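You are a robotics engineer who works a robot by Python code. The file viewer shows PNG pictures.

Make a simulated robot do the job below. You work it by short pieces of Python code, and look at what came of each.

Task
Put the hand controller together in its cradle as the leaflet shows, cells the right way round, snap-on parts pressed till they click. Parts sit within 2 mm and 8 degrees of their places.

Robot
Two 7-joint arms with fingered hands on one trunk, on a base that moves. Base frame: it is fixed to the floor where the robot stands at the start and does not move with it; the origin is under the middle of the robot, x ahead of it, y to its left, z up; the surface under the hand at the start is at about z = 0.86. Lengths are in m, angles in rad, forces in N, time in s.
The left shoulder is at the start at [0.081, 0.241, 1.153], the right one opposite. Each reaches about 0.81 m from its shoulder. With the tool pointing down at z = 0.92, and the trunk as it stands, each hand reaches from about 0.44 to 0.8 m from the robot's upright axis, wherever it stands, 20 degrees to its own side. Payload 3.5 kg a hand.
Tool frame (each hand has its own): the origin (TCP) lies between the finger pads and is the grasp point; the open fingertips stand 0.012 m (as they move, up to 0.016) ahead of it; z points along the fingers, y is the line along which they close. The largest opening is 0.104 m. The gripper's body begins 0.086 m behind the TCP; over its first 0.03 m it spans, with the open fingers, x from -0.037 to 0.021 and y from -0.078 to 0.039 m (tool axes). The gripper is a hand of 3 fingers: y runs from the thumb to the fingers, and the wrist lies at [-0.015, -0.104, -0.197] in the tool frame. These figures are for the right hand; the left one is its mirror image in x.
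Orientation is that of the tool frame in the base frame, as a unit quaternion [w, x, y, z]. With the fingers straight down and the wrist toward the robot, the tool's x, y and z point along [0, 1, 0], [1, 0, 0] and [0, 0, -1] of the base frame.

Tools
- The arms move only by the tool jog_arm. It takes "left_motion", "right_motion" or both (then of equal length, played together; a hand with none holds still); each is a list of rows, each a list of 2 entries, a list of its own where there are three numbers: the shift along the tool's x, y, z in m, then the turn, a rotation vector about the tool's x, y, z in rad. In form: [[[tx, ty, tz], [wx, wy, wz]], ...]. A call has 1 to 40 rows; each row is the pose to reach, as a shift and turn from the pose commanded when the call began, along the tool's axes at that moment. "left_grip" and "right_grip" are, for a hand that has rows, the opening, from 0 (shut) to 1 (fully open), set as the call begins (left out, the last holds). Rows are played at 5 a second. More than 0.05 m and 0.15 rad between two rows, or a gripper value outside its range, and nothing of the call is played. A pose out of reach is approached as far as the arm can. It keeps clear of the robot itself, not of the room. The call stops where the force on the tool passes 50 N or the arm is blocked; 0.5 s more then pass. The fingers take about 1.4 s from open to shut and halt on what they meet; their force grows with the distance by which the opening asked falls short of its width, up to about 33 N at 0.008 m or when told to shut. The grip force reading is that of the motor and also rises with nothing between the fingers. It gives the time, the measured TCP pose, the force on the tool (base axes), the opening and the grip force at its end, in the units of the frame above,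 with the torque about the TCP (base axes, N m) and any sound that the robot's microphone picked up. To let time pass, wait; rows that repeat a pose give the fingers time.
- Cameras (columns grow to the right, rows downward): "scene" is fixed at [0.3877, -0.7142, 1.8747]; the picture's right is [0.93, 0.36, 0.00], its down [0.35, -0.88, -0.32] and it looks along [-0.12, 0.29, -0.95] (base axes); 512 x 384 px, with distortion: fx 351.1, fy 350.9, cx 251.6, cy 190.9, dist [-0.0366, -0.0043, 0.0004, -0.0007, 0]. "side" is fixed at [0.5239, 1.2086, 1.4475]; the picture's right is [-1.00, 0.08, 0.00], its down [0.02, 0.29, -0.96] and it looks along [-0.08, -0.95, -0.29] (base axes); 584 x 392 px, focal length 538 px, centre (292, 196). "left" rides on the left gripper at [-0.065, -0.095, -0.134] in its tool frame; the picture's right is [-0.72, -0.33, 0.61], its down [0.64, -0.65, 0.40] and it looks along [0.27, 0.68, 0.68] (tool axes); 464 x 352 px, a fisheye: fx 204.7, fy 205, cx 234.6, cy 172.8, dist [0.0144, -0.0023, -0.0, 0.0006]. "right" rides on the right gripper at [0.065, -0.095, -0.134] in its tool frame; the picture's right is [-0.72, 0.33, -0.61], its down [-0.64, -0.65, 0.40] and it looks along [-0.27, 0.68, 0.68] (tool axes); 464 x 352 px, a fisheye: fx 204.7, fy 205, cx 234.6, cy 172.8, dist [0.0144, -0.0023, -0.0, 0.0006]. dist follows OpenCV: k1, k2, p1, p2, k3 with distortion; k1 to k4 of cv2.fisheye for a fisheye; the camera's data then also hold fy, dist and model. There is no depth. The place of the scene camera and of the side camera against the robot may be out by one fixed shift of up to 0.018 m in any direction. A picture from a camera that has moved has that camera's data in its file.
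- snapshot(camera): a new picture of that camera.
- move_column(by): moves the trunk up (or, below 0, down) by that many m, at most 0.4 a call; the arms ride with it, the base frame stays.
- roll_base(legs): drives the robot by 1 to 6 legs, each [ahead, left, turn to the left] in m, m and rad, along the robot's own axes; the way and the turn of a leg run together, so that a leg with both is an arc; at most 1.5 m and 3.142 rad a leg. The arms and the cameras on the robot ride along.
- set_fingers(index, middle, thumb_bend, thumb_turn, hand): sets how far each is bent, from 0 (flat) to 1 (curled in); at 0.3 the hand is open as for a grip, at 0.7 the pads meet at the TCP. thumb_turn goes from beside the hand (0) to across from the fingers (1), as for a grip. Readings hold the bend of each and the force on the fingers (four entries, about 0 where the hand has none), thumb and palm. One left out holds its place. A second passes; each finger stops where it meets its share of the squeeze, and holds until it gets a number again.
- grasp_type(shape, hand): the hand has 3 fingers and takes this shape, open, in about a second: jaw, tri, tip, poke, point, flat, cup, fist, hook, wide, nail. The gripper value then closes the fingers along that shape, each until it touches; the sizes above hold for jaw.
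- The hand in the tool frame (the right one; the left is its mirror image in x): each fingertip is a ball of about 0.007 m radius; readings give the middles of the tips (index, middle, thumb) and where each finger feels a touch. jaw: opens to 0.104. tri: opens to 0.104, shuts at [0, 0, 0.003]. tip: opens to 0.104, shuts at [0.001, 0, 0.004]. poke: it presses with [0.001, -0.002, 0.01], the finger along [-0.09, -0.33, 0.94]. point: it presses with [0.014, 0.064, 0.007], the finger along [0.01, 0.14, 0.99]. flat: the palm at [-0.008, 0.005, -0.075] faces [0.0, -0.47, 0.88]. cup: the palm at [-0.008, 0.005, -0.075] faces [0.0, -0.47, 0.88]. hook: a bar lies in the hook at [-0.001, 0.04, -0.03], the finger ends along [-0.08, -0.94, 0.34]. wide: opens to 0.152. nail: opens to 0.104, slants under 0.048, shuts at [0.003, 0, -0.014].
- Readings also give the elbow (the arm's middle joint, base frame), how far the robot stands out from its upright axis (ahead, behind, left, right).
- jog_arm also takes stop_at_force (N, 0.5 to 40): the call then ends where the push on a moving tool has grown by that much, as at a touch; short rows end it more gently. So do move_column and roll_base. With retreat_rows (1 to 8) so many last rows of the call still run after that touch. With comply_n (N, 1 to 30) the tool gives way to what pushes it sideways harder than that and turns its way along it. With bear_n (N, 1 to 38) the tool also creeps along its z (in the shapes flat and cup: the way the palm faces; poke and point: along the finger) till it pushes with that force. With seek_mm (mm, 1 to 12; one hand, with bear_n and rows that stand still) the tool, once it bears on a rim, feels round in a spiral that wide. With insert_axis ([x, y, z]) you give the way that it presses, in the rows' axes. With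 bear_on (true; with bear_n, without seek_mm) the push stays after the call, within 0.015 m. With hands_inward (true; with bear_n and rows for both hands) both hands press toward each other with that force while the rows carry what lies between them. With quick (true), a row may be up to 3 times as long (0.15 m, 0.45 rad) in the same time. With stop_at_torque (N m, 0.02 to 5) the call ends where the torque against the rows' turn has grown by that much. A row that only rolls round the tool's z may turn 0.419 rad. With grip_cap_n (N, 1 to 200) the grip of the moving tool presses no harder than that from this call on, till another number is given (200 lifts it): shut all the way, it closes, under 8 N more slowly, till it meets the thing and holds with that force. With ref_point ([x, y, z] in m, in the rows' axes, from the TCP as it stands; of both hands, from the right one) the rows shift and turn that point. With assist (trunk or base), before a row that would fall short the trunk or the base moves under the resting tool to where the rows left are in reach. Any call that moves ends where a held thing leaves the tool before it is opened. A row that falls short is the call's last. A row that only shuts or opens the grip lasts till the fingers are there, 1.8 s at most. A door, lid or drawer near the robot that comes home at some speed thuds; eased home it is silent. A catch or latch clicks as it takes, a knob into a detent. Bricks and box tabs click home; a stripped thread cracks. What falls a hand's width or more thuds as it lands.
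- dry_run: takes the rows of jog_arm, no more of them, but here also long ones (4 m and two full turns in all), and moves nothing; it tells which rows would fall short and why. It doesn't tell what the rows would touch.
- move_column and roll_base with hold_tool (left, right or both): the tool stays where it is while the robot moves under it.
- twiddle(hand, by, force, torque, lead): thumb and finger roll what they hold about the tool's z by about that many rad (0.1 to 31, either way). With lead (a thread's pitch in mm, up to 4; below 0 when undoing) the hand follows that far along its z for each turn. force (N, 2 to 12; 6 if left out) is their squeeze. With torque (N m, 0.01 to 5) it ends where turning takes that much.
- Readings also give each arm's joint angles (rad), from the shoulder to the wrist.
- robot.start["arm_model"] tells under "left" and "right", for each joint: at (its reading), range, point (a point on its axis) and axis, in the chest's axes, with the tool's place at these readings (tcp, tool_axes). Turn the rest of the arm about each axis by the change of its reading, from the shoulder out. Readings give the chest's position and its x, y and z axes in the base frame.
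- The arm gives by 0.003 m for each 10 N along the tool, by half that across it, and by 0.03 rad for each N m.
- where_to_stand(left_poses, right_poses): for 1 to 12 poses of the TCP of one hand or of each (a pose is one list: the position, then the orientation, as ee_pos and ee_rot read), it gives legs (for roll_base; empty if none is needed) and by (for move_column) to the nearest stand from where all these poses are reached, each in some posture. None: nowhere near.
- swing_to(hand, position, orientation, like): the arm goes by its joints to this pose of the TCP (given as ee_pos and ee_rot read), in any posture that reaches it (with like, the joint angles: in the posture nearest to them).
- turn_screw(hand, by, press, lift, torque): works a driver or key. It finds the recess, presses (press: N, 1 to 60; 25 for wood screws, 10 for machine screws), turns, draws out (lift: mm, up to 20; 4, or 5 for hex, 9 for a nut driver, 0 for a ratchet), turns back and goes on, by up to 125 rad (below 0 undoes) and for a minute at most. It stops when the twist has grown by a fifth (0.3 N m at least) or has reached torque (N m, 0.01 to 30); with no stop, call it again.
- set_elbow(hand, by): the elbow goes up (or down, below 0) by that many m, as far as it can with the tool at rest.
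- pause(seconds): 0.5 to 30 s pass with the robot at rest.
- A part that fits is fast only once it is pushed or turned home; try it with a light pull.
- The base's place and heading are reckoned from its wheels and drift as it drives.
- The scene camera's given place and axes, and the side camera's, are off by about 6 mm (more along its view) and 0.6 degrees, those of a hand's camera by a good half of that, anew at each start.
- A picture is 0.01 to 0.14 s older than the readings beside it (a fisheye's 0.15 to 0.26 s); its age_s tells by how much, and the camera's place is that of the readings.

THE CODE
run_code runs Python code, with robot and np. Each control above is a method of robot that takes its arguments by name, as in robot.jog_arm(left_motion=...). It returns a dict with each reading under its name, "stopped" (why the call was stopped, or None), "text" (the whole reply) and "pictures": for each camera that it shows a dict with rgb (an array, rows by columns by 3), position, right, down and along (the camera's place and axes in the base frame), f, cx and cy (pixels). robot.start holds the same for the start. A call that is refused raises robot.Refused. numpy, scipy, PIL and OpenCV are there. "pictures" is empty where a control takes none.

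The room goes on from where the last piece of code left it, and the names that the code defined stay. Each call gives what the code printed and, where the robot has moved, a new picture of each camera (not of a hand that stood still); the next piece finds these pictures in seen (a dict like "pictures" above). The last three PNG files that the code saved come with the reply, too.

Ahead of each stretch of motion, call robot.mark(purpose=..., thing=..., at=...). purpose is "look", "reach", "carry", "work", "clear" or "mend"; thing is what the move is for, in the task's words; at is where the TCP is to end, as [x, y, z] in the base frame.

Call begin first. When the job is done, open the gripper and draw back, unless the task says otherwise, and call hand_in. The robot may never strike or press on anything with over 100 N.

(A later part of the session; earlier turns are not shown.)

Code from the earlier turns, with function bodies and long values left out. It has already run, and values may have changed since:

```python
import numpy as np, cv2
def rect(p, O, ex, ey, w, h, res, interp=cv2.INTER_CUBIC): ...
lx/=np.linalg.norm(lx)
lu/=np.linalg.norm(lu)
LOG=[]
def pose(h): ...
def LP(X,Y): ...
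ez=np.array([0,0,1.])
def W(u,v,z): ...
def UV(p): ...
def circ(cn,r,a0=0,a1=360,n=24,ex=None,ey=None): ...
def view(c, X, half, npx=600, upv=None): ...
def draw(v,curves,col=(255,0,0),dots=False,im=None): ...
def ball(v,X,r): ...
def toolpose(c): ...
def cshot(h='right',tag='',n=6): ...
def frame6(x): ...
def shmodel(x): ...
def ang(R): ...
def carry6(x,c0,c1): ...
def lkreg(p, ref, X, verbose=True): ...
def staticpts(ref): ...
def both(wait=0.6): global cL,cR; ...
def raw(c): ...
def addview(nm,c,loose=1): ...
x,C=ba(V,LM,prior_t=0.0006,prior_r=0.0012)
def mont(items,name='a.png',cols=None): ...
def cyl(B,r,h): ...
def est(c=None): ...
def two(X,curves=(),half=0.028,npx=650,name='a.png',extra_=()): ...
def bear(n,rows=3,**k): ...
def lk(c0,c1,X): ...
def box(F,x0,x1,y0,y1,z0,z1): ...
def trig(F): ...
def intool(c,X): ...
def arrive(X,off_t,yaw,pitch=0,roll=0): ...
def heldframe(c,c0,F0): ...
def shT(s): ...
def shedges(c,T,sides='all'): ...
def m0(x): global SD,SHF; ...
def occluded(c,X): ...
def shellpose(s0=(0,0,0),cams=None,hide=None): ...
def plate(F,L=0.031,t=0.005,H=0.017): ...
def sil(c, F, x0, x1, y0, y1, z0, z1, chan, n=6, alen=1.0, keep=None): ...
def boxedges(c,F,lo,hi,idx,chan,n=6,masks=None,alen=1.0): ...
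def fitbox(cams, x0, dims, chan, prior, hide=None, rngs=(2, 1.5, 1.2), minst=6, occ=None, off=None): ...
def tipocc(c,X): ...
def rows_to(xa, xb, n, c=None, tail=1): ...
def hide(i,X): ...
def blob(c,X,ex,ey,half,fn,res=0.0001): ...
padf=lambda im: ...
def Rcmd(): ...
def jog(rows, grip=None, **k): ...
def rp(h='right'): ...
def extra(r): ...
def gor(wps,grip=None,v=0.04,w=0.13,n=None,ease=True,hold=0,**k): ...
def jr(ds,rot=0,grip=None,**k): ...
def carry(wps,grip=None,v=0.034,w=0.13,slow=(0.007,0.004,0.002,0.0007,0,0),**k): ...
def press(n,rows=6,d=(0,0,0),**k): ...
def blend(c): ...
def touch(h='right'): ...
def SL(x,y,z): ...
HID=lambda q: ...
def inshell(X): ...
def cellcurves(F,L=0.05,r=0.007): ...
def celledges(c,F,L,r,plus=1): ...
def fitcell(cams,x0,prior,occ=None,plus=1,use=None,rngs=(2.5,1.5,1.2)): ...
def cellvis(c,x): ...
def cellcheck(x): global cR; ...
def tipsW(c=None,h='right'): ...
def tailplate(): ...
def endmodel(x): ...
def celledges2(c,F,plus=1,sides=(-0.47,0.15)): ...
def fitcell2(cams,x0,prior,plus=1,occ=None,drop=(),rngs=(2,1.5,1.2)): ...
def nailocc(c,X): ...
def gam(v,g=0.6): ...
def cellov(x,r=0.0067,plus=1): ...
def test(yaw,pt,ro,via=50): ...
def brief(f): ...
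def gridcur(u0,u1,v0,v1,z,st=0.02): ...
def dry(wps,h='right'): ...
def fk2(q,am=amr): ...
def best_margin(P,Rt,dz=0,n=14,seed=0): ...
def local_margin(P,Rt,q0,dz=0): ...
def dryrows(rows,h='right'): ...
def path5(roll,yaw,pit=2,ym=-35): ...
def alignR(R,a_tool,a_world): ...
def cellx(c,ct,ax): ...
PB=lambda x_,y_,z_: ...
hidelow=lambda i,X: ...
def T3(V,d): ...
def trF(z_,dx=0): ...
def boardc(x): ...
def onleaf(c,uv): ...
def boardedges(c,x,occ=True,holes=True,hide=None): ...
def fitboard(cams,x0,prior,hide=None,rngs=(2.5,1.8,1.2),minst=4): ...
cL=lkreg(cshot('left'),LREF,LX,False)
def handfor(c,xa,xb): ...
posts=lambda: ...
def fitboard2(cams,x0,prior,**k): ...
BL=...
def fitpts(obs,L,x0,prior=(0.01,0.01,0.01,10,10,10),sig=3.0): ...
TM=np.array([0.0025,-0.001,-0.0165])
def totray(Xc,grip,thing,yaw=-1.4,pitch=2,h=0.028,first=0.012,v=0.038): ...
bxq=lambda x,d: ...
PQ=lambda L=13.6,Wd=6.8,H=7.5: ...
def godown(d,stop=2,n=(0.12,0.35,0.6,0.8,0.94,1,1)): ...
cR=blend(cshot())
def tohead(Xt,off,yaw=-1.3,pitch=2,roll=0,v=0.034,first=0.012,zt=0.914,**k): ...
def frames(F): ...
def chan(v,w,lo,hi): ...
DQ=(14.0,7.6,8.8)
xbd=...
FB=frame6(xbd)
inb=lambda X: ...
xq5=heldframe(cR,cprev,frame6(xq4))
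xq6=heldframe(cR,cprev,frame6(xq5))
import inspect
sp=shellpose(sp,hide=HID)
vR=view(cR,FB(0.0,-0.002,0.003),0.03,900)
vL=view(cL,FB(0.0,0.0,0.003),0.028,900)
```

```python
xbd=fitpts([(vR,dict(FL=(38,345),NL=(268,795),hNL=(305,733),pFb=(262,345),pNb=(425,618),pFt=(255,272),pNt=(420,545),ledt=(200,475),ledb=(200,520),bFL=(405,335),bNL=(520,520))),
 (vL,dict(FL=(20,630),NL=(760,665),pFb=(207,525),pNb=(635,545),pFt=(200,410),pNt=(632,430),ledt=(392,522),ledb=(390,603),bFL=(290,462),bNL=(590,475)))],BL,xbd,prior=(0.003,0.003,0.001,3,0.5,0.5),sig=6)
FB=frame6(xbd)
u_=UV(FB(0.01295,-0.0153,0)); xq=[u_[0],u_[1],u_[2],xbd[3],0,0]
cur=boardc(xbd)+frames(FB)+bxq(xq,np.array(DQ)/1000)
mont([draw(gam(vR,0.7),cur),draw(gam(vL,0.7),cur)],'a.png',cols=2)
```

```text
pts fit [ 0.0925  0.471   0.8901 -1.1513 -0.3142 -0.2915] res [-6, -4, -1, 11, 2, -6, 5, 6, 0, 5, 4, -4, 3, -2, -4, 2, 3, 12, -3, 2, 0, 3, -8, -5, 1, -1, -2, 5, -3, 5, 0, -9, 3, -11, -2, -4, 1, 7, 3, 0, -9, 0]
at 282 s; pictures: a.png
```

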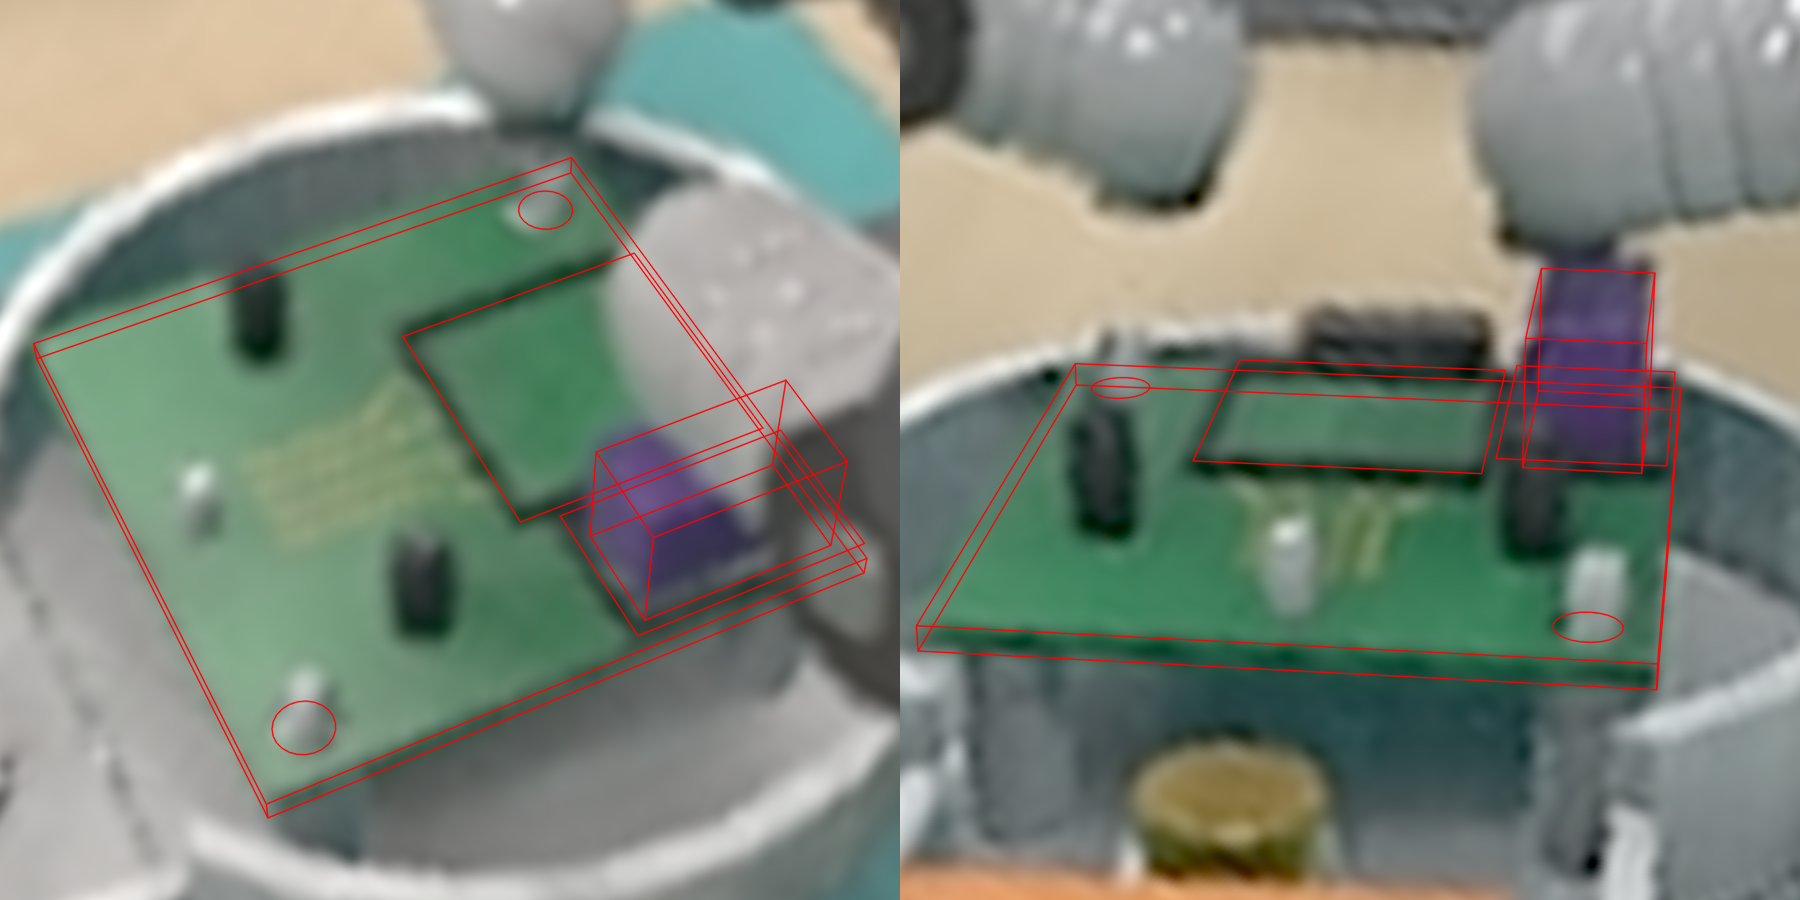

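```python
print(xq5,xq6)
print(len(LOG)); 
for l in LOG[-12:]:
    if isinstance(l,dict): print(l['text'][:420].replace('\n',' ')); print('--')
    else: print(str(l)[:300])
```

```text
[ 0.1047  0.4544  0.8925 -0.9309 -0.8156 -0.8746] [ 0.1048  0.4545  0.8926 -0.937  -0.8702 -0.8898]
150
t: 258.6 left_ee_pos: [0.5075, -0.2599, 0.9417] left_ee_rot: [0.434, 0.895, 0.03, -0.104] left_wrist_force: [0.1, -0.9, 0.5] left_wrist_torque: [-0.01, 0.04, 0.01] left_opening: 0.0051 left_grasp_force: 0.1 left_shape: jaw left_bend: [0.68, 0.69, 0.68, 1.0] left_finger forces: [0.0, 0.0, 0.1, 0.0, 0.0, 0.0] left_fingertips: [[-0.0056, 0.0102, 0.0036], [0.011, 0.0091, 0.0041], [-0.0004, -0.0104, 0.0031]] left_joint an
--
t: 260.4 left_ee_pos: [0.5075, -0.2599, 0.9417] left_ee_rot: [0.434, 0.895, 0.03, -0.104] left_wrist_force: [-0.6, 1.7, 0.3] left_wrist_torque: [-0.02, -0.01, 0.01] left_opening: 0.0051 left_grasp_force: 0.1 left_shape: jaw left_bend: [0.68, 0.69, 0.68, 1.0] left_finger forces: [0.0, 0.0, 0.1, 0.1, 0.0, 0.0] left_fingertips: [[-0.0056, 0.0102, 0.0036], [0.011, 0.0091, 0.0041], [-0.0004, -0.0104, 0.0031]] left_joint a
--
t: 261.6 left_ee_pos: [0.5075, -0.26, 0.9417] left_ee_rot: [0.434, 0.895, 0.03, -0.104] left_wrist_force: [-0.4, 0.2, 0.5] left_wrist_torque: [0.02, 0.0, 0.0] left_opening: 0.0051 left_grasp_force: 0.0 left_shape: jaw left_bend: [0.68, 0.69, 0.68, 1.0] left_finger forces: [0.0, 0.0, 0.1, 0.0, 0.1, 0.0] left_fingertips: [[-0.0056, 0.0102, 0.0036], [0.011, 0.0091, 0.0041], [-0.0004, -0.0104, 0.0031]] left_joint angles:
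--
t: 263.0 left_ee_pos: [0.5075, -0.2599, 0.9417] left_ee_rot: [0.434, 0.895, 0.03, -0.104] left_wrist_force: [1.0, 0.1, 0.7] left_wrist_torque: [0.01, 0.02, -0.03] left_opening: 0.0051 left_grasp_force: 0.2 left_shape: jaw left_bend: [0.68, 0.69, 0.68, 1.0] left_finger forces: [0.1, 0.0, 0.0, 0.0, 0.1, 0.1] left_fingertips: [[-0.0056, 0.0102, 0.0036], [0.011, 0.0091, 0.0041], [-0.0004, -0.0104, 0.0031]] left_joint ang
--
t: 267.9 left_ee_pos: [0.5074, -0.2599, 0.9417] left_ee_rot: [0.434, 0.895, 0.03, -0.104] left_wrist_force: [0.2, 0.6, 0.1] left_wrist_torque: [0.01, 0.0, -0.03] left_opening: 0.0051 left_grasp_force: 0.1 left_shape: jaw left_bend: [0.68, 0.69, 0.68, 1.0] left_finger forces: [0.0, 0.1, 0.0, 0.0, 0.0, 0.0] left_fingertips: [[-0.0056, 0.0102, 0.0036], [0.011, 0.0091, 0.0041], [-0.0004, -0.0104, 0.0031]] left_joint angl
--
t: 269.2 left_ee_pos: [0.5074, -0.2598, 0.9418] left_ee_rot: [0.434, 0.895, 0.03, -0.104] left_wrist_force: [0.1, 0.2, -0.2] left_mean force: [-0.11, -0.14, 0.34] left_wrist_torque: [-0.04, -0.01, -0.03] left_opening: 0.0051 left_grasp_force: 0.0 left_shape: jaw left_bend: [0.68, 0.69, 0.68, 1.0] left_finger forces: [0.1, 0.0, 0.0, 0.0, 0.0, 0.0] left_fingertips: [[-0.0056, 0.0102, 0.0036], [0.011, 0.0091, 0.0041], [
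--
t: 270.4 left_ee_pos: [0.5074, -0.2599, 0.9418] left_ee_rot: [0.434, 0.895, 0.03, -0.104] left_wrist_force: [-0.1, 1.1, -0.5] left_mean force: [0.13, -0.17, 0.23] left_wrist_torque: [-0.02, 0.01, 0.0] left_opening: 0.0051 left_grasp_force: 0.1 left_shape: jaw left_bend: [0.68, 0.69, 0.68, 1.0] left_finger forces: [0.0, 0.1, 0.0, 0.0, 0.0, 0.0] left_fingertips: [[-0.0056, 0.0102, 0.0036], [0.011, 0.0091, 0.0041], [-0.
--
t: 270.7 left_ee_pos: [0.5074, -0.2599, 0.9418] left_ee_rot: [0.434, 0.895, 0.03, -0.104] left_wrist_force: [0.8, -0.4, 0.0] left_wrist_torque: [0.01, -0.04, -0.01] left_opening: 0.0051 left_grasp_force: 0.0 left_shape: jaw left_bend: [0.68, 0.69, 0.68, 1.0] left_finger forces: [0.1, 0.0, 0.0, 0.0, 0.1, 0.1] left_fingertips: [[-0.0056, 0.0102, 0.0036], [0.011, 0.0091, 0.0041], [-0.0004, -0.0104, 0.0031]] left_joint a
--
t: 272.8 left_ee_pos: [0.5075, -0.2599, 0.9417] left_ee_rot: [0.434, 0.895, 0.03, -0.104] left_wrist_force: [-0.5, -0.3, 0.2] left_wrist_torque: [0.01, 0.02, -0.02] left_opening: 0.0051 left_grasp_force: 0.1 left_shape: jaw left_bend: [0.68, 0.69, 0.68, 1.0] left_finger forces: [0.0, 0.1, 0.0, 0.1, 0.0, 0.0] left_fingertips: [[-0.0056, 0.0102, 0.0036], [0.011, 0.0091, 0.0041], [-0.0004, -0.0104, 0.0031]] left_joint a
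--
t: 274.1 left_ee_pos: [0.5075, -0.2599, 0.9417] left_ee_rot: [0.434, 0.895, 0.03, -0.104] left_wrist_force: [-0.5, -0.5, 0.8] left_wrist_torque: [-0.01, -0.03, 0.01] left_opening: 0.0051 left_grasp_force: 0.2 left_shape: jaw left_bend: [0.68, 0.69, 0.68, 1.0] left_finger forces: [0.1, 0.0, 0.1, 0.1, 0.1, 0.0] left_fingertips: [[-0.0056, 0.0102, 0.0036], [0.011, 0.0091, 0.0041], [-0.0004, -0.0104, 0.0031]] left_joint 
--
t: 276.3 left_ee_pos: [0.5071, -0.2597, 0.942] left_ee_rot: [0.433, 0.895, 0.03, -0.103] left_wrist_force: [0.6, 0.0, -0.9] left_mean force: [-0.03, 0.01, 0.09] left_wrist_torque: [0.03, 0.01, -0.01] left_opening: 0.0051 left_grasp_force: 0.1 left_shape: jaw left_bend: [0.68, 0.69, 0.68, 1.0] left_finger forces: [0.0, 0.0, 0.0, 0.0, 0.1, 0.0] left_fingertips: [[-0.0056, 0.0102, 0.0036], [0.011, 0.0091, 0.0041], [-0.0
--
t: 281.7 left_ee_pos: [0.5075, -0.2599, 0.9418] left_ee_rot: [0.434, 0.895, 0.03, -0.104] left_wrist_force: [-0.9, -0.7, -0.4] left_mean force: [-0.15, -0.22, -0.13] left_wrist_torque: [0.0, -0.02, -0.01] left_opening: 0.0051 left_grasp_force: 0.1 left_shape: jaw left_bend: [0.68, 0.69, 0.68, 1.0] left_finger forces: [0.0, 0.0, 0.0, 0.0, 0.0, 0.0] left_fingertips: [[-0.0056, 0.0102, 0.0036], [0.011, 0.0091, 0.0041], 
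--
at 282 s; pictures: none, as the robot has not moved
```

```python
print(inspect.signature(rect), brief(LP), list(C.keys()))
```

```text
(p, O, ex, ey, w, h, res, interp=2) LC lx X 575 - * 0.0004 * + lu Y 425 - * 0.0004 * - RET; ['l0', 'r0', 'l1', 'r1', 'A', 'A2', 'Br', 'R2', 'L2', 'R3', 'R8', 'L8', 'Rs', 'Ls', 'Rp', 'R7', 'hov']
at 282 s; pictures: none, as the robot has not moved
```

```python
import re
for l in LOG[-34:]:
    tx=l['text']
    hs=re.findall(r'heard[^\n]*',tx)
    print(l.get('t'),UV(np.array(l['right_ee_pos'])).round(4),np.round(l['right_wrist_force'],1),l.get('right_mean force'),l['right_opening'],l['right_finger forces'][:5],hs,str(l.get('stopped'))[:50])
a=rect(C['A'],LP(575,425),lx,-lu,0.44,0.32,0.00025)
print(type(a), a.shape if hasattr(a,'shape') else a.keys())
mont([a],'a.png')
```

```text
217.8 [0.042  0.4714 0.8876] [ 0.7 -0.1  0. ] None 0.0049 [0.1, 0.1, 0.1, 0.0, 0.1] [] None
219.8 [0.0427 0.4725 0.8854] [-0.6 -0.8  7.9] [-0.35, 0.2, 5.79] 0.0043 [1.8, 0.0, 0.0, 0.1, 6.0] ['heard: snap'] None
220.9 [0.043  0.4719 0.8874] [-0.1  0.6  0.1] None 0.0054 [0.1, 0.1, 0.1, 0.0, 0.1] [] None
222.7 [0.0435 0.4698 0.8828] [ 1.2 -0.2 -0.5] None 0.0354 [0.0, 0.1, 0.1, 0.0, 0.0] [] None
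224.3 [0.0403 0.4725 0.8776] [ 0.2 -0.1  0. ] None 0.0357 [0.0, 0.1, 0.0, 0.0, 0.4] [] stopped in row 4 (right hand): the force on the to
225.5 [0.0403 0.4723 0.8775] [-1.   0.5  0.2] [-0.28, 0.06, 0.8] 0.0262 [3.7, 0.1, 0.1, 0.1, 4.6] [] None
226.6 [0.0411 0.4708 0.8786] [ 0.7  0.  -0.8] None 0.0255 [3.9, 0.1, 0.0, 0.1, 3.8] [] None
227.2 [0.0409 0.4723 0.8767] [-0.1  0.2  0.1] None 0.0255 [3.7, 0.0, 0.1, 0.0, 4.0] [] None
229.0 [0.0392 0.4723 0.8877] [ 0.5 -0.3 -0.5] None 0.0348 [0.0, 0.0, 0.1, 0.0, 0.0] [] None
230.7 [0.014  0.4744 0.8865] [0.7 0.5 0.2] None 0.005 [0.0, 0.1, 0.0, 0.0, 0.0] [] None
232.9 [0.0138 0.4748 0.8844] [-1.1 -1.9 13.3] [-0.31, -1.84, 11.02] 0.0037 [11.5, 0.0, 0.0, 0.0, 2.2] [] None
234.0 [0.0128 0.4731 0.8894] [-0.1 -0.2  1.7] None 0.005 [1.2, 0.0, 0.1, 0.0, 0.1] [] None
238.9 [0.3659 0.5056 0.8812] [ 0.  -0.4 -0.2] None 0.0489 [0.0, 0.0, 0.0, 0.0, 0.0] [] None
240.4 [0.3649 0.5054 0.863 ] [ 0.6  0.1 -0.4] None 0.0489 [0.0, 0.1, 0.0, 0.0, 0.0] [] None
241.8 [0.3667 0.506  0.8637] [ 0.3 -0.1  2.7] [-0.02, -0.09, 0.91] 0.0352 [6.0, 0.0, 0.0, 0.1, 4.2] [] None
242.9 [0.3662 0.5049 0.87  ] [0.2 0.4 0.2] None 0.0335 [6.6, 0.0, 0.0, 0.1, 6.0] [] None
246.6 [0.0957 0.4712 0.8917] [0.2 0.6 0.5] None 0.0328 [6.5, 0.0, 0.0, 0.0, 5.3] [] None
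247.9 [0.0941 0.4709 0.8866] [ 0.2  0.2 -0.7] [0.2, -0.41, -0.49] 0.0328 [6.4, 0.0, 0.0, 0.0, 5.3] [] None
249.5 [0.0945 0.473  0.8811] [ 0.1 -0.2  0.3] None 0.0314 [8.9, 0.0, 0.1, 0.0, 8.0] [] None
251.1 [0.0926 0.472  0.8805] [-2.6 -1.4  8.3] [-1.53, -0.73, 7.25] 0.0322 [8.8, 0.0, 0.1, 0.0, 17.2] [] None
252.0 [0.0932 0.4711 0.8812] [ 0.1 -0.1  0.9] None 0.0315 [8.2, 0.1, 0.1, 0.0, 10.0] [] None
254.1 [0.0966 0.4706 0.8988] [-0.9 -0.5 -0.5] None 0.0408 [0.0, 0.0, 0.0, 0.0, 0.0] [] None
258.6 [0.6025 0.4444 0.8881] [-0.9 -0.8  0.5] None 0.0165 [0.1, 0.0, 0.0, 0.0, 0.1] [] None
260.4 [0.6021 0.4393 0.8586] [-0.2 -0.1 -0.1] None 0.0165 [0.1, 0.0, 0.0, 0.0, 0.1] [] None
261.6 [0.6034 0.4421 0.858 ] [ 1.5  0.3 -0.4] None 0.0053 [1.7, 0.1, 0.1, 0.0, 1.8] [] None
263.0 [0.6039 0.4406 0.8772] [0.1 0.8 0.8] None 0.0044 [3.4, 0.0, 0.1, 0.1, 3.5] [] None
267.9 [0.1063 0.4553 0.8884] [-0.7  0.  -0.2] None 0.0039 [4.2, 0.1, 0.1, 0.0, 4.3] [] None
269.2 [0.1059 0.4568 0.8829] [ 1.1 -0.1  1. ] [-0.48, 0.05, 1.08] 0.0038 [4.0, 0.0, 0.0, 0.0, 5.4] [] None
270.4 [0.106  0.4567 0.8829] [ 0.3 -0.5  2.9] [-0.02, 0.27, 2.13] 0.0038 [4.1, 0.1, 0.0, 0.0, 6.1] [] None
270.7 [0.106  0.4567 0.8829] [0.1 0.3 2.8] None 0.0038 [4.1, 0.0, 0.0, 0.0, 6.1] [] None
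272.8 [0.1071 0.4559 0.8966] [-0.2  0.1  0.3] None 0.0134 [0.0, 0.0, 0.0, 0.0, 0.0] [] None
274.1 [0.1089 0.4705 0.8957] [ 0.2  0.  -0.2] None 0.0134 [0.1, 0.1, 0.1, 0.1, 0.1] [] None
276.3 [0.1075 0.471  0.8932] [-1.9  0.7  5.5] [-0.81, 0.1, 5.58] 0.0137 [0.0, 0.0, 0.0, 0.0, 7.0] ['heard: snap'] None
281.7 [0.1068 0.4717 0.8963] [-0.1  1.5  0.1] [0.07, 0.28, 0.13] 0.0139 [0.1, 0.0, 0.0, 0.0, 0.0] [] None
<class 'numpy.ndarray'> (1280, 1760, 3)
at 282 s; pictures: a.png
```

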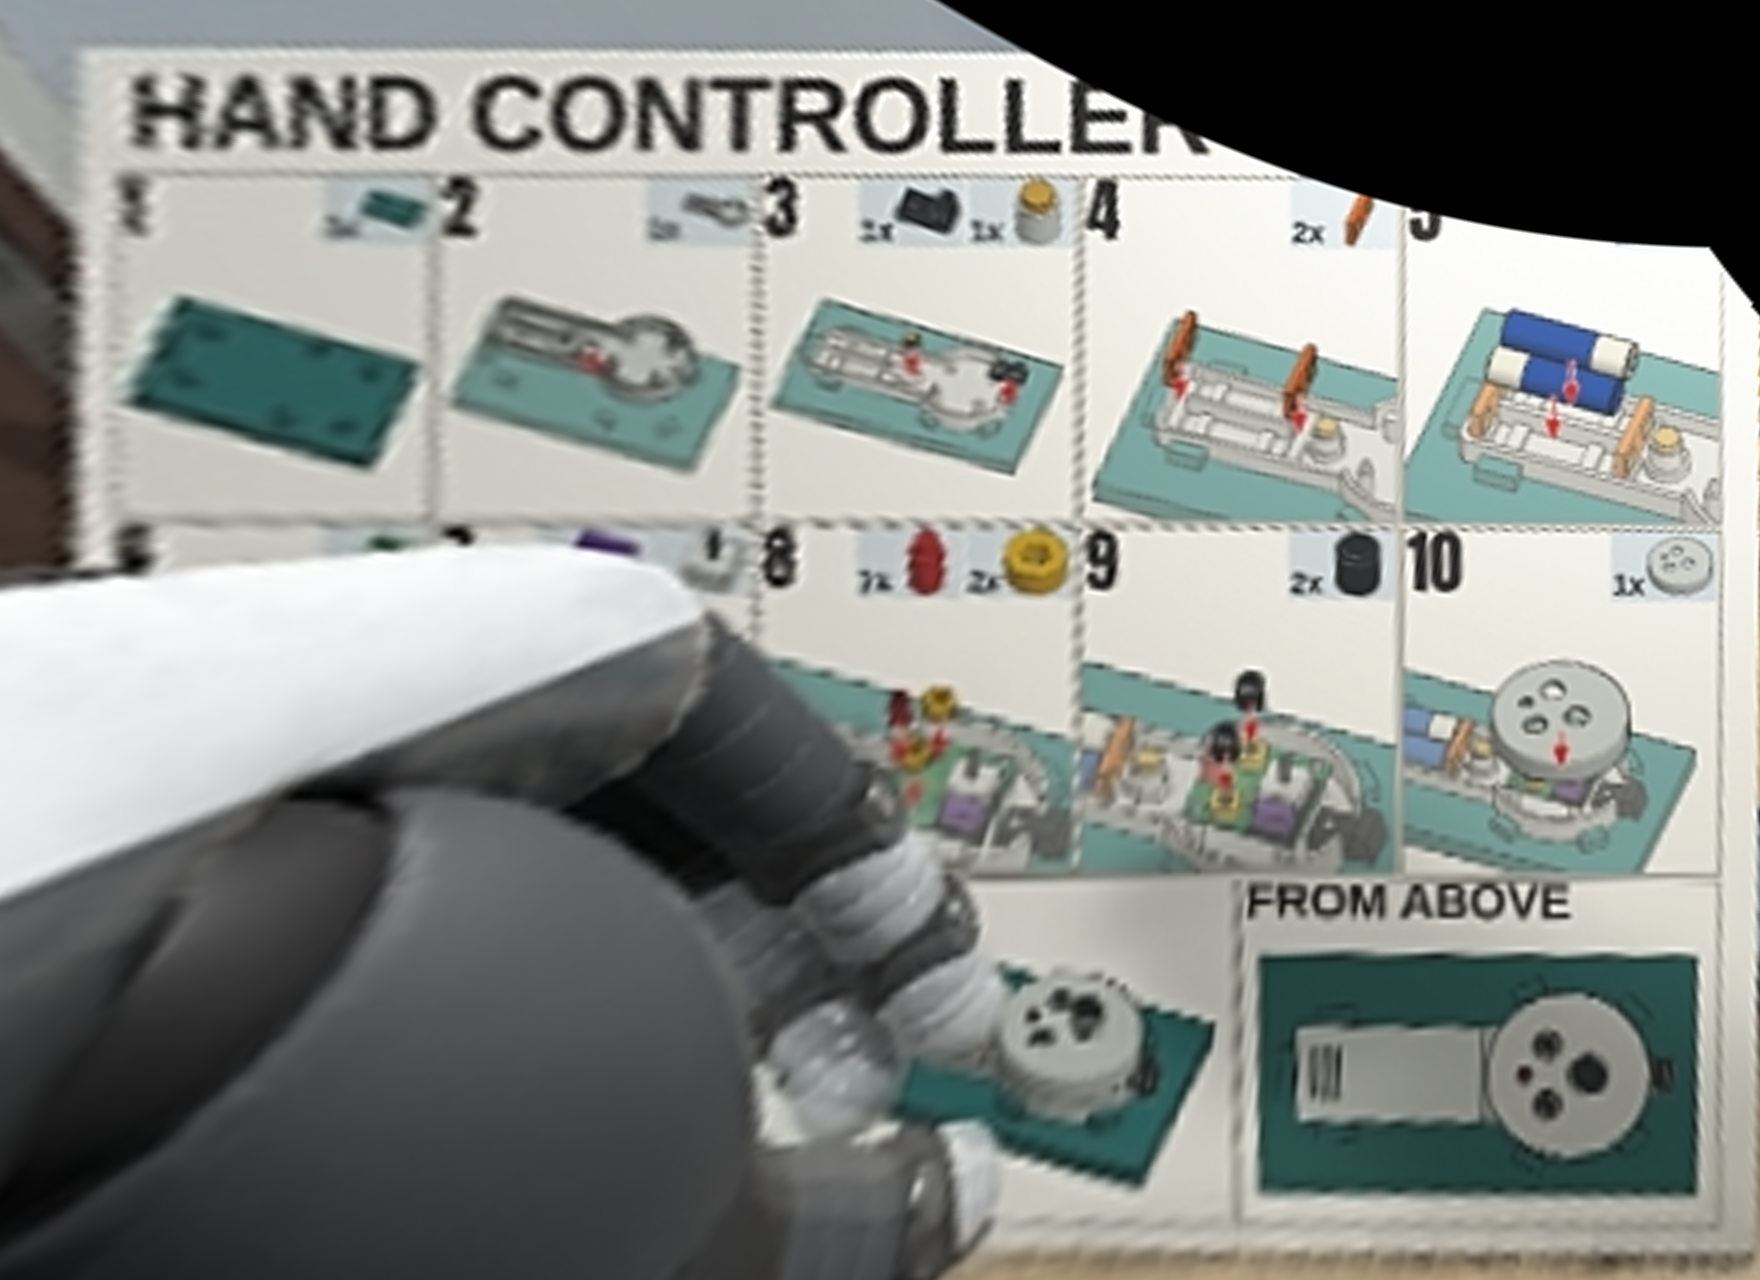

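```python
XS=W(0.641,0.499,0.8677+0.0175)
r=totray(XS,0.125,'stick module',yaw=-1.2,pitch=2,h=0.022)
cR=blend(cshot()); SHv=cR
tw=tipsW(cR); print([UV(t).round(4) for t in tw])
v=view(cR,W(0.641,0.499,0.885),0.035,1000)
mont([gam(v,0.8)],'a.png')
```

```text
t 286.4 uvz [0.6445 0.5009 0.8906] ang [-1.2  0.   2.1] F [-0.6 -0.7 -0.1] open 0.0139 ff 0.0 0.1 0.0 
[array([0.6414, 0.5156, 0.9076]), array([0.6534, 0.4953, 0.9398]), array([0.6424, 0.4855, 0.9077])]
at 286 s; pictures: scene, right, side, a.png
```

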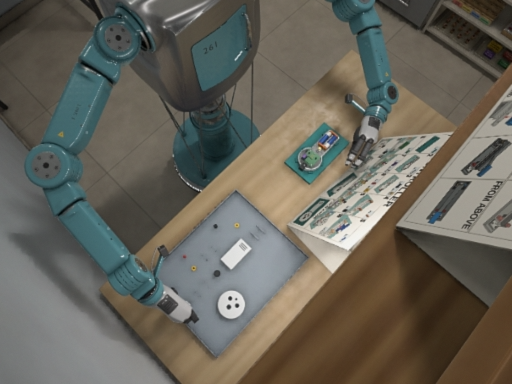

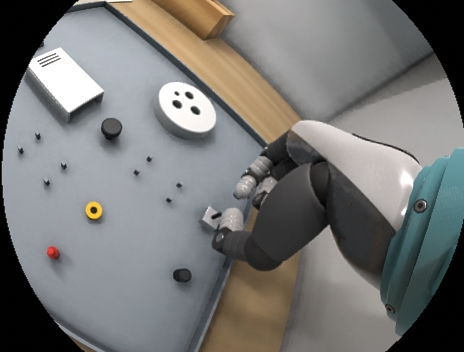

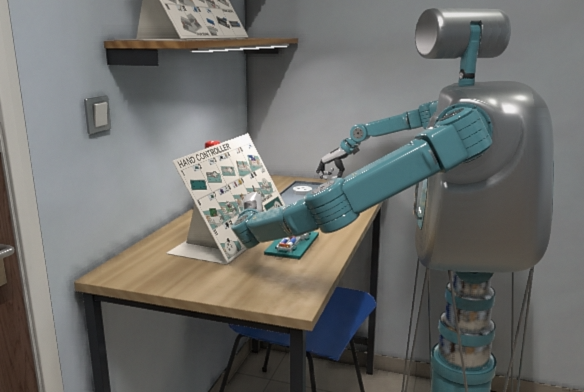

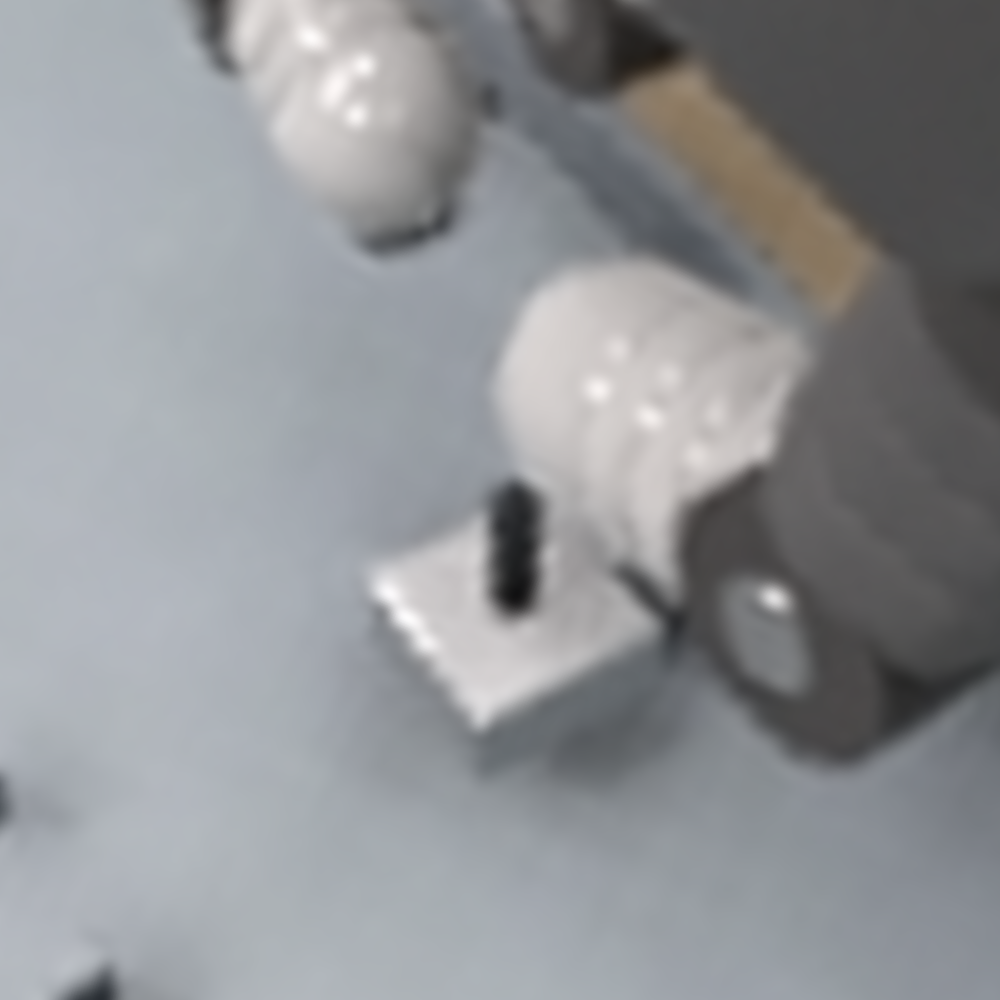

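```python
def SM(L=15.7,H=7,S=20):
    d=PQ(L,L,H); d.update(st=(0,0,S),sb=(0,0,H)); return d
def smc(x,L=15.7,H=7,S=20):
    F=frame6(x); return bxq(x,np.array([L,L,H])/1000)+[circ(F(0,0,S/1000),0.00185),circ(F(0,0,H/1000),0.00185),np.array([F(0,0,H/1000),F(0,0,S/1000)])]
obs=dict(tFL=(367,580),tNL=(480,727),tNR=(662,622),bNL=(480,772),st=(515,495),sb=(513,598))
for L_,H_,S_ in [(15.7,7,20),(15.7,7,19),(15.7,6,19),(16,8,20),(15,7,19)]:
    xs=fitpts([(v,obs)],SM(L_,H_,S_),[0.641,0.499,0.8677,0,0,0],prior=(0.01,0.01,0.0001,10,0.3,0.3),sig=5)
xs=fitpts([(v,obs)],SM(),[0.641,0.499,0.8677,0,0,0],prior=(0.01,0.01,0.0001,10,0.3,0.3),sig=5)
mont([draw(gam(v,0.8),smc(xs)+[ball(v,t,0.007) for t in (tw[0],tw[2])])],'a.png')
```

```text
pts fit [ 0.6412  0.4976  0.8677  0.614  -0.0247  0.0389] res [-3, -3, 1, -3, 1, 3, 2, 7, -2, -9, 0, 3]
pts fit [ 0.6413  0.4977  0.8677  0.5964 -0.0099  0.0139] res [-2, -5, 1, -4, 1, 2, 2, 6, -2, -1, 0, 1]
pts fit [ 0.6416  0.4981  0.8677  0.6425 -0.0207  0.0324] res [-2, -1, 2, -2, 0, 5, 2, 0, -2, -6, 0, 4]
pts fit [ 0.6409  0.4971  0.8677  0.6284 -0.0143  0.0189] res [-6, -6, 1, -2, 5, 2, 1, 16, -2, -2, 0, 1]
pts fit [0.6412 0.4976 0.8677 0.6941 0.0052 0.0192] res [3, -2, 2, -8, -6, 2, 3, 2, -2, 1, -1, 3]
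pts fit [ 0.6412  0.4976  0.8677  0.614  -0.0247  0.0389] res [-3, -3, 1, -3, 1, 3, 2, 7, -2, -9, 0, 3]
at 286 s; pictures: a.png
```

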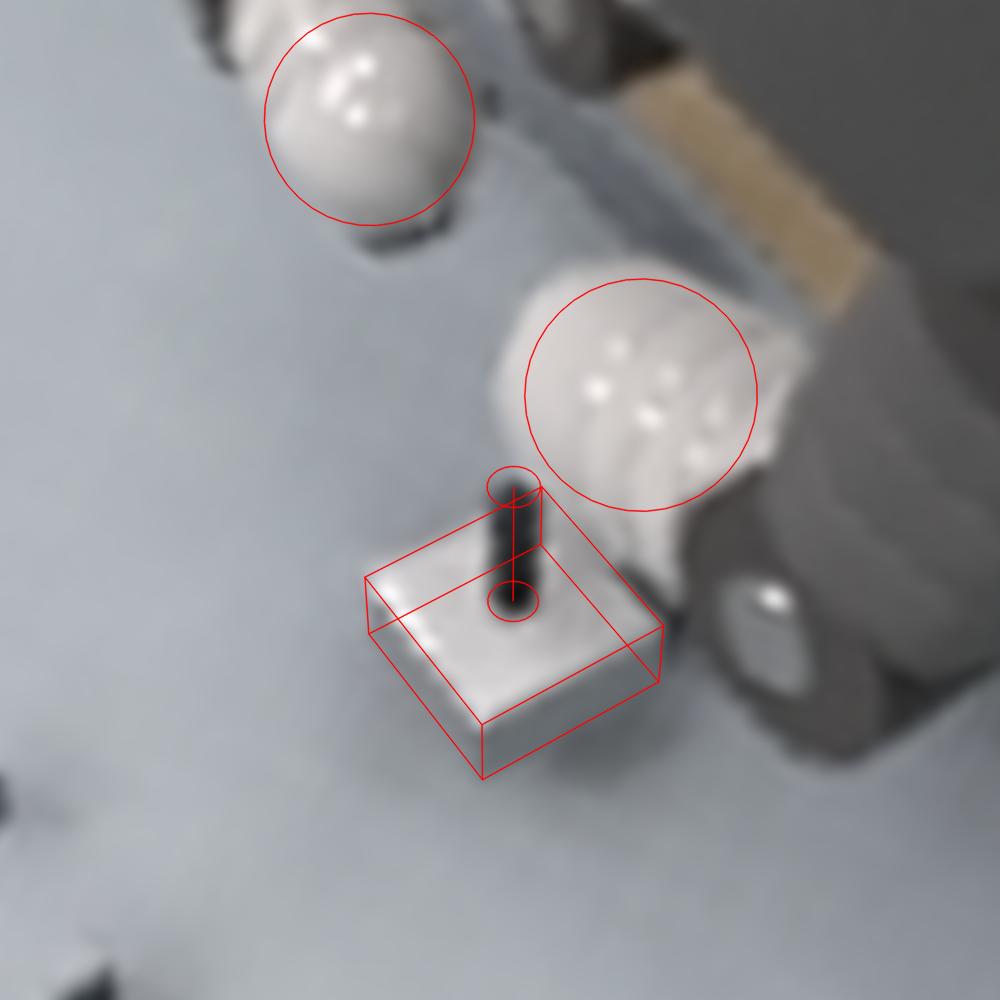

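```python
r=godown([-0.0003,-0.0031,-0.0232])
cR=blend(cshot()); SG=cR
tw=tipsW(cR); print([UV(t).round(4) for t in tw]); p_,R_=toolpose(cR)[:2]; print(UV(p_+R_@TM))
v=view(cR,W(0.641,0.498,0.88),0.025,1000)
mont([draw(gam(v,0.8),smc(xs,S=19)+[ball(v,t,0.007) for t in (tw[0],tw[2])])],'a.png')
```

```text
t 288.0 uvz [0.6435 0.4968 0.8673] ang [-1.   0.   2.1] F [ 0.  -0.6 -0.1] open 0.0139 ff 0.0 0.0 0.0 
[array([0.6405, 0.5104, 0.8835]), array([0.6525, 0.4901, 0.9157]), array([0.6415, 0.4803, 0.8836])]
[0.6412 0.4949 0.8834]
at 288 s; pictures: scene, right, side, a.png
```

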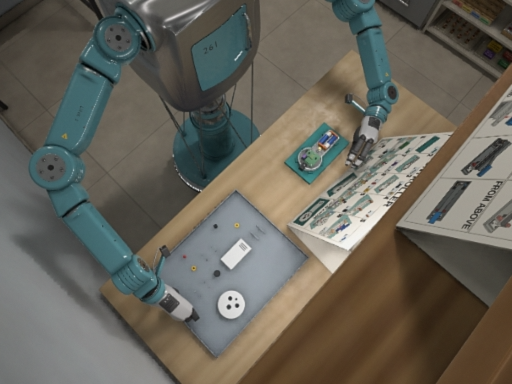

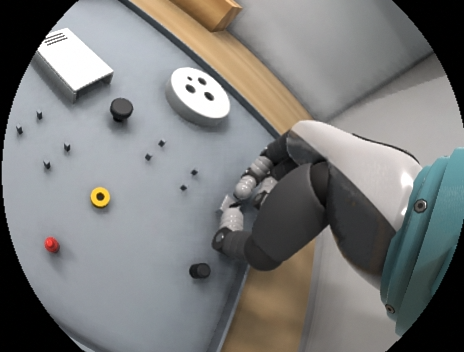

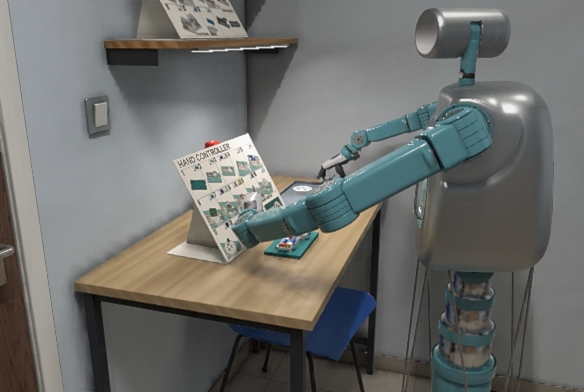

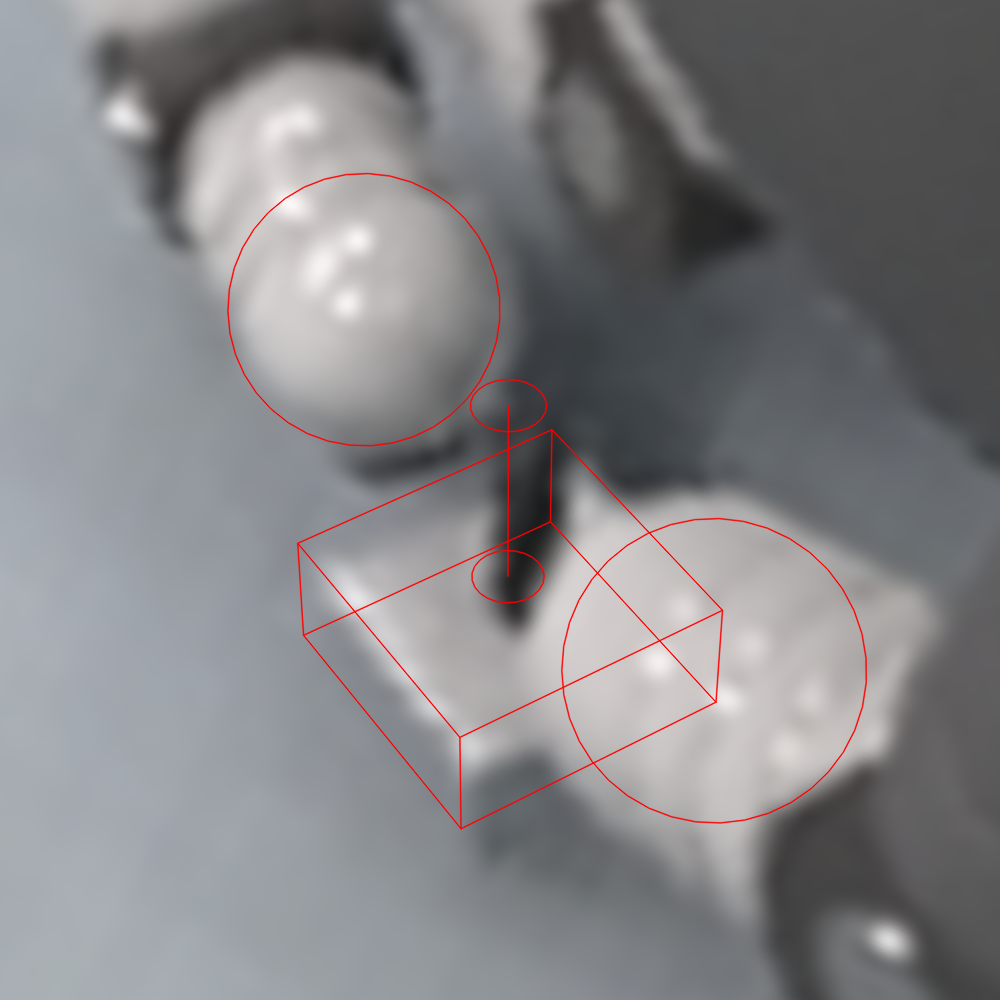

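```python
xs2=fitpts([(v,dict(tFL=(316,566),tNL=(472,765),sb=(527,598)))],SM(S=19),[0.641,0.497,0.8677,0.6,0,0],prior=(0.01,0.01,0.0001,1,0.3,0.3),sig=5)
print('mid',UV(p_+R_@TM), 'floor by hand', UV(toolpose(SHv)[0]), UV(p_))
mont([draw(gam(v,0.6),smc(xs2,S=19))],'a.png')
```

```text
pts fit [ 0.6411  0.4957  0.8677  0.0994 -0.0146  0.0062] res [-2, -1, 4, -2, -1, 2]
mid [0.6412 0.4949 0.8834] floor by hand [0.6445 0.5017 0.891 ] [0.6437 0.4965 0.8669]
at 288 s; pictures: a.png
```

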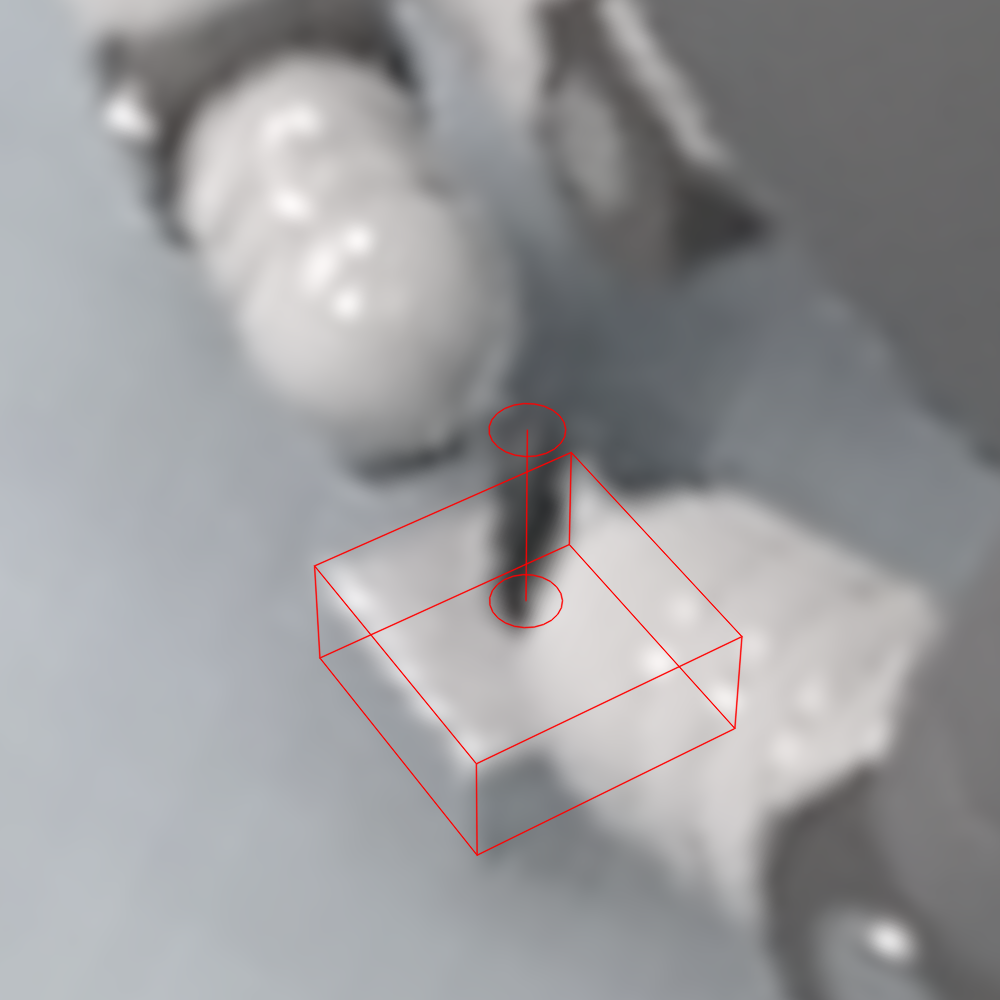

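```python
for l in LOG[-45:]:
    if l['right_shape']=='nail':
        t_=np.array(l['right_fingertips'])*1000
        print(l['t'],l['right_opening'],t_[0].round(1),t_[2].round(1),((t_[0]+t_[2])/2).round(1),l['right_finger forces'][0],l['right_finger forces'][4])
```

```text
206.4 0.0054 [  2.7   8.6 -13.7] [  2.9 -10.2 -15.2] [  2.8  -0.8 -14.4] 2.2 5.4
207.6 0.0054 [  2.7   8.6 -13.7] [  2.7 -12.3 -14.1] [  2.7  -1.9 -13.9] 0.0 1.3
208.8 0.0384 [  1.   25.2 -14.3] [  0.4 -26.7 -14.7] [  0.7  -0.8 -14.5] 0.0 0.1
210.0 0.0365 [  1.   25.2 -14.3] [  0.9 -26.  -15.5] [  1.   -0.4 -14.9] 0.0 0.2
211.3 0.025 [  1.7  19.2 -12.8] [  2.2 -21.8 -15.8] [  2.   -1.3 -14.3] 4.6 5.2
212.6 0.0245 [  3.   18.9 -13.5] [  2.2 -21.8 -15.8] [  2.6  -1.5 -14.6] 4.8 4.6
213.3 0.0245 [  3.   18.9 -13.5] [  2.2 -21.8 -15.8] [  2.6  -1.5 -14.6] 4.8 4.9
215.0 0.0347 [  1.5  25.2 -14.2] [  2.6 -26.6 -13.4] [  2.   -0.7 -13.8] 0.0 0.0
217.1 0.0053 [  3.2   8.9 -14. ] [  3.6 -10.1 -15.3] [  3.4  -0.6 -14.6] 0.0 0.0
217.8 0.0049 [  3.2   8.9 -14. ] [  3.6 -10.1 -15.3] [  3.4  -0.6 -14.6] 0.1 0.1
219.8 0.0043 [  3.5   9.7 -13.3] [  2.3  -9.7 -15.3] [  2.9   0.  -14.3] 1.8 6.0
220.9 0.0054 [  3.4  10.6 -13.6] [  2.3 -10.7 -15.5] [  2.8  -0.  -14.6] 0.1 0.1
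222.7 0.0354 [  2.5  23.9 -13.7] [  1.6 -26.1 -14.4] [  2.   -1.1 -14. ] 0.0 0.0
224.3 0.0357 [  2.5  23.9 -13.7] [  1.6 -26.1 -14.4] [  2.   -1.1 -14. ] 0.0 0.4
225.5 0.0262 [  2.4  20.2 -14.5] [  2.2 -21.7 -15.7] [  2.3  -0.8 -15.1] 3.7 4.6
226.6 0.0255 [  2.4  19.6 -13.7] [  1.8 -21.8 -15.7] [  2.1  -1.1 -14.7] 3.9 3.8
227.2 0.0255 [  2.4  19.6 -13.7] [  1.8 -21.8 -15.7] [  2.1  -1.1 -14.7] 3.7 4.0
229.0 0.0348 [  1.7  25.4 -14.3] [  2.2 -25.6 -15.4] [  2.   -0.1 -14.8] 0.0 0.0
230.7 0.005 [  4.    7.9 -14.3] [  2.2 -11.9 -15.5] [  3.1  -2.  -14.9] 0.0 0.0
232.9 0.0037 [  2.8   9.1 -13.8] [  3.  -10.3 -14.3] [  2.9  -0.6 -14. ] 11.5 2.2
234.0 0.005 [ 2.3 14.1 -9.7] [  2.8 -10.4 -14.7] [  2.6   1.8 -12.2] 1.2 0.1
238.9 0.0489 [  0.5  31.3 -13.4] [  0.7 -32.2 -14. ] [  0.6  -0.5 -13.7] 0.0 0.0
240.4 0.0489 [  0.5  31.3 -13.4] [  0.7 -32.2 -14. ] [  0.6  -0.5 -13.7] 0.0 0.0
241.8 0.0352 [  2.   23.9 -13.5] [  0.4 -25.9 -16.3] [  1.2  -1.  -14.9] 6.0 4.2
242.9 0.0335 [  1.5  22.3 -12.6] [  0.7 -25.3 -15. ] [  1.1  -1.5 -13.8] 6.6 6.0
246.6 0.0328 [  1.9  22.1 -14. ] [  0.7 -25.3 -15. ] [  1.3  -1.6 -14.5] 6.5 5.3
247.9 0.0328 [  1.9  22.1 -14. ] [  0.7 -25.3 -15. ] [  1.3  -1.6 -14.5] 6.4 5.3
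249.5 0.0314 [  2.3  22.2 -14.1] [  1.4 -25.7 -14.2] [  1.8  -1.8 -14.2] 8.9 8.0
251.1 0.0322 [  2.5  23.1 -13.7] [  2.  -25.5 -14.9] [  2.2  -1.2 -14.3] 8.8 17.2
252.0 0.0315 [  2.5  23.1 -13.7] [  2.  -25.5 -14.9] [  2.2  -1.2 -14.3] 8.2 10.0
254.1 0.0408 [  0.9  26.5 -14.4] [  1.3 -29.5 -15.7] [  1.1  -1.5 -15. ] 0.0 0.0
258.6 0.0165 [  3.   16.1 -13.4] [  2.5 -16.3 -15.9] [  2.8  -0.1 -14.6] 0.1 0.1
260.4 0.0165 [  3.   16.1 -13.4] [  2.5 -16.3 -15.9] [  2.8  -0.1 -14.6] 0.1 0.1
261.6 0.0053 [  4.1   8.5 -14.2] [  3.4 -12.1 -16.6] [  3.8  -1.8 -15.4] 1.7 1.8
263.0 0.0044 [  4.1   8.5 -14.2] [  2.6 -11.  -15.9] [  3.4  -1.2 -15. ] 3.4 3.5
267.9 0.0039 [  4.5   6.6 -13.9] [  2.6 -11.  -15.9] [  3.6  -2.2 -14.9] 4.2 4.3
269.2 0.0038 [  4.5   6.6 -13.9] [  2.7 -12.1 -16.2] [  3.6  -2.8 -15. ] 4.0 5.4
270.4 0.0038 [  4.5   6.6 -13.9] [  2.7 -12.1 -16.2] [  3.6  -2.8 -15. ] 4.1 6.1
270.7 0.0038 [  4.5   6.6 -13.9] [  2.7 -12.1 -16.2] [  3.6  -2.8 -15. ] 4.1 6.1
272.8 0.0134 [  3.4  14.5 -14.1] [  2.5 -15.5 -14.4] [  3.   -0.5 -14.2] 0.0 0.0
274.1 0.0134 [  3.4  14.5 -14.1] [  2.5 -15.5 -14.4] [  3.   -0.5 -14.2] 0.1 0.1
276.3 0.0137 [  3.4  14.5 -14.1] [  2.2 -14.2 -16.8] [  2.8   0.1 -15.4] 0.0 7.0
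281.7 0.0139 [  3.4  14.5 -14.1] [  1.9 -15.6 -15.3] [  2.6  -0.5 -14.7] 0.1 0.0
286.4 0.0139 [  3.4  14.5 -14.1] [  1.9 -15.6 -15.3] [  2.6  -0.5 -14.7] 0.0 0.0
288.0 0.0139 [  3.4  14.5 -14.1] [  1.9 -15.6 -15.3] [  2.6  -0.5 -14.7] 0.0 0.0
at 288 s; pictures: none, as the robot has not moved
```

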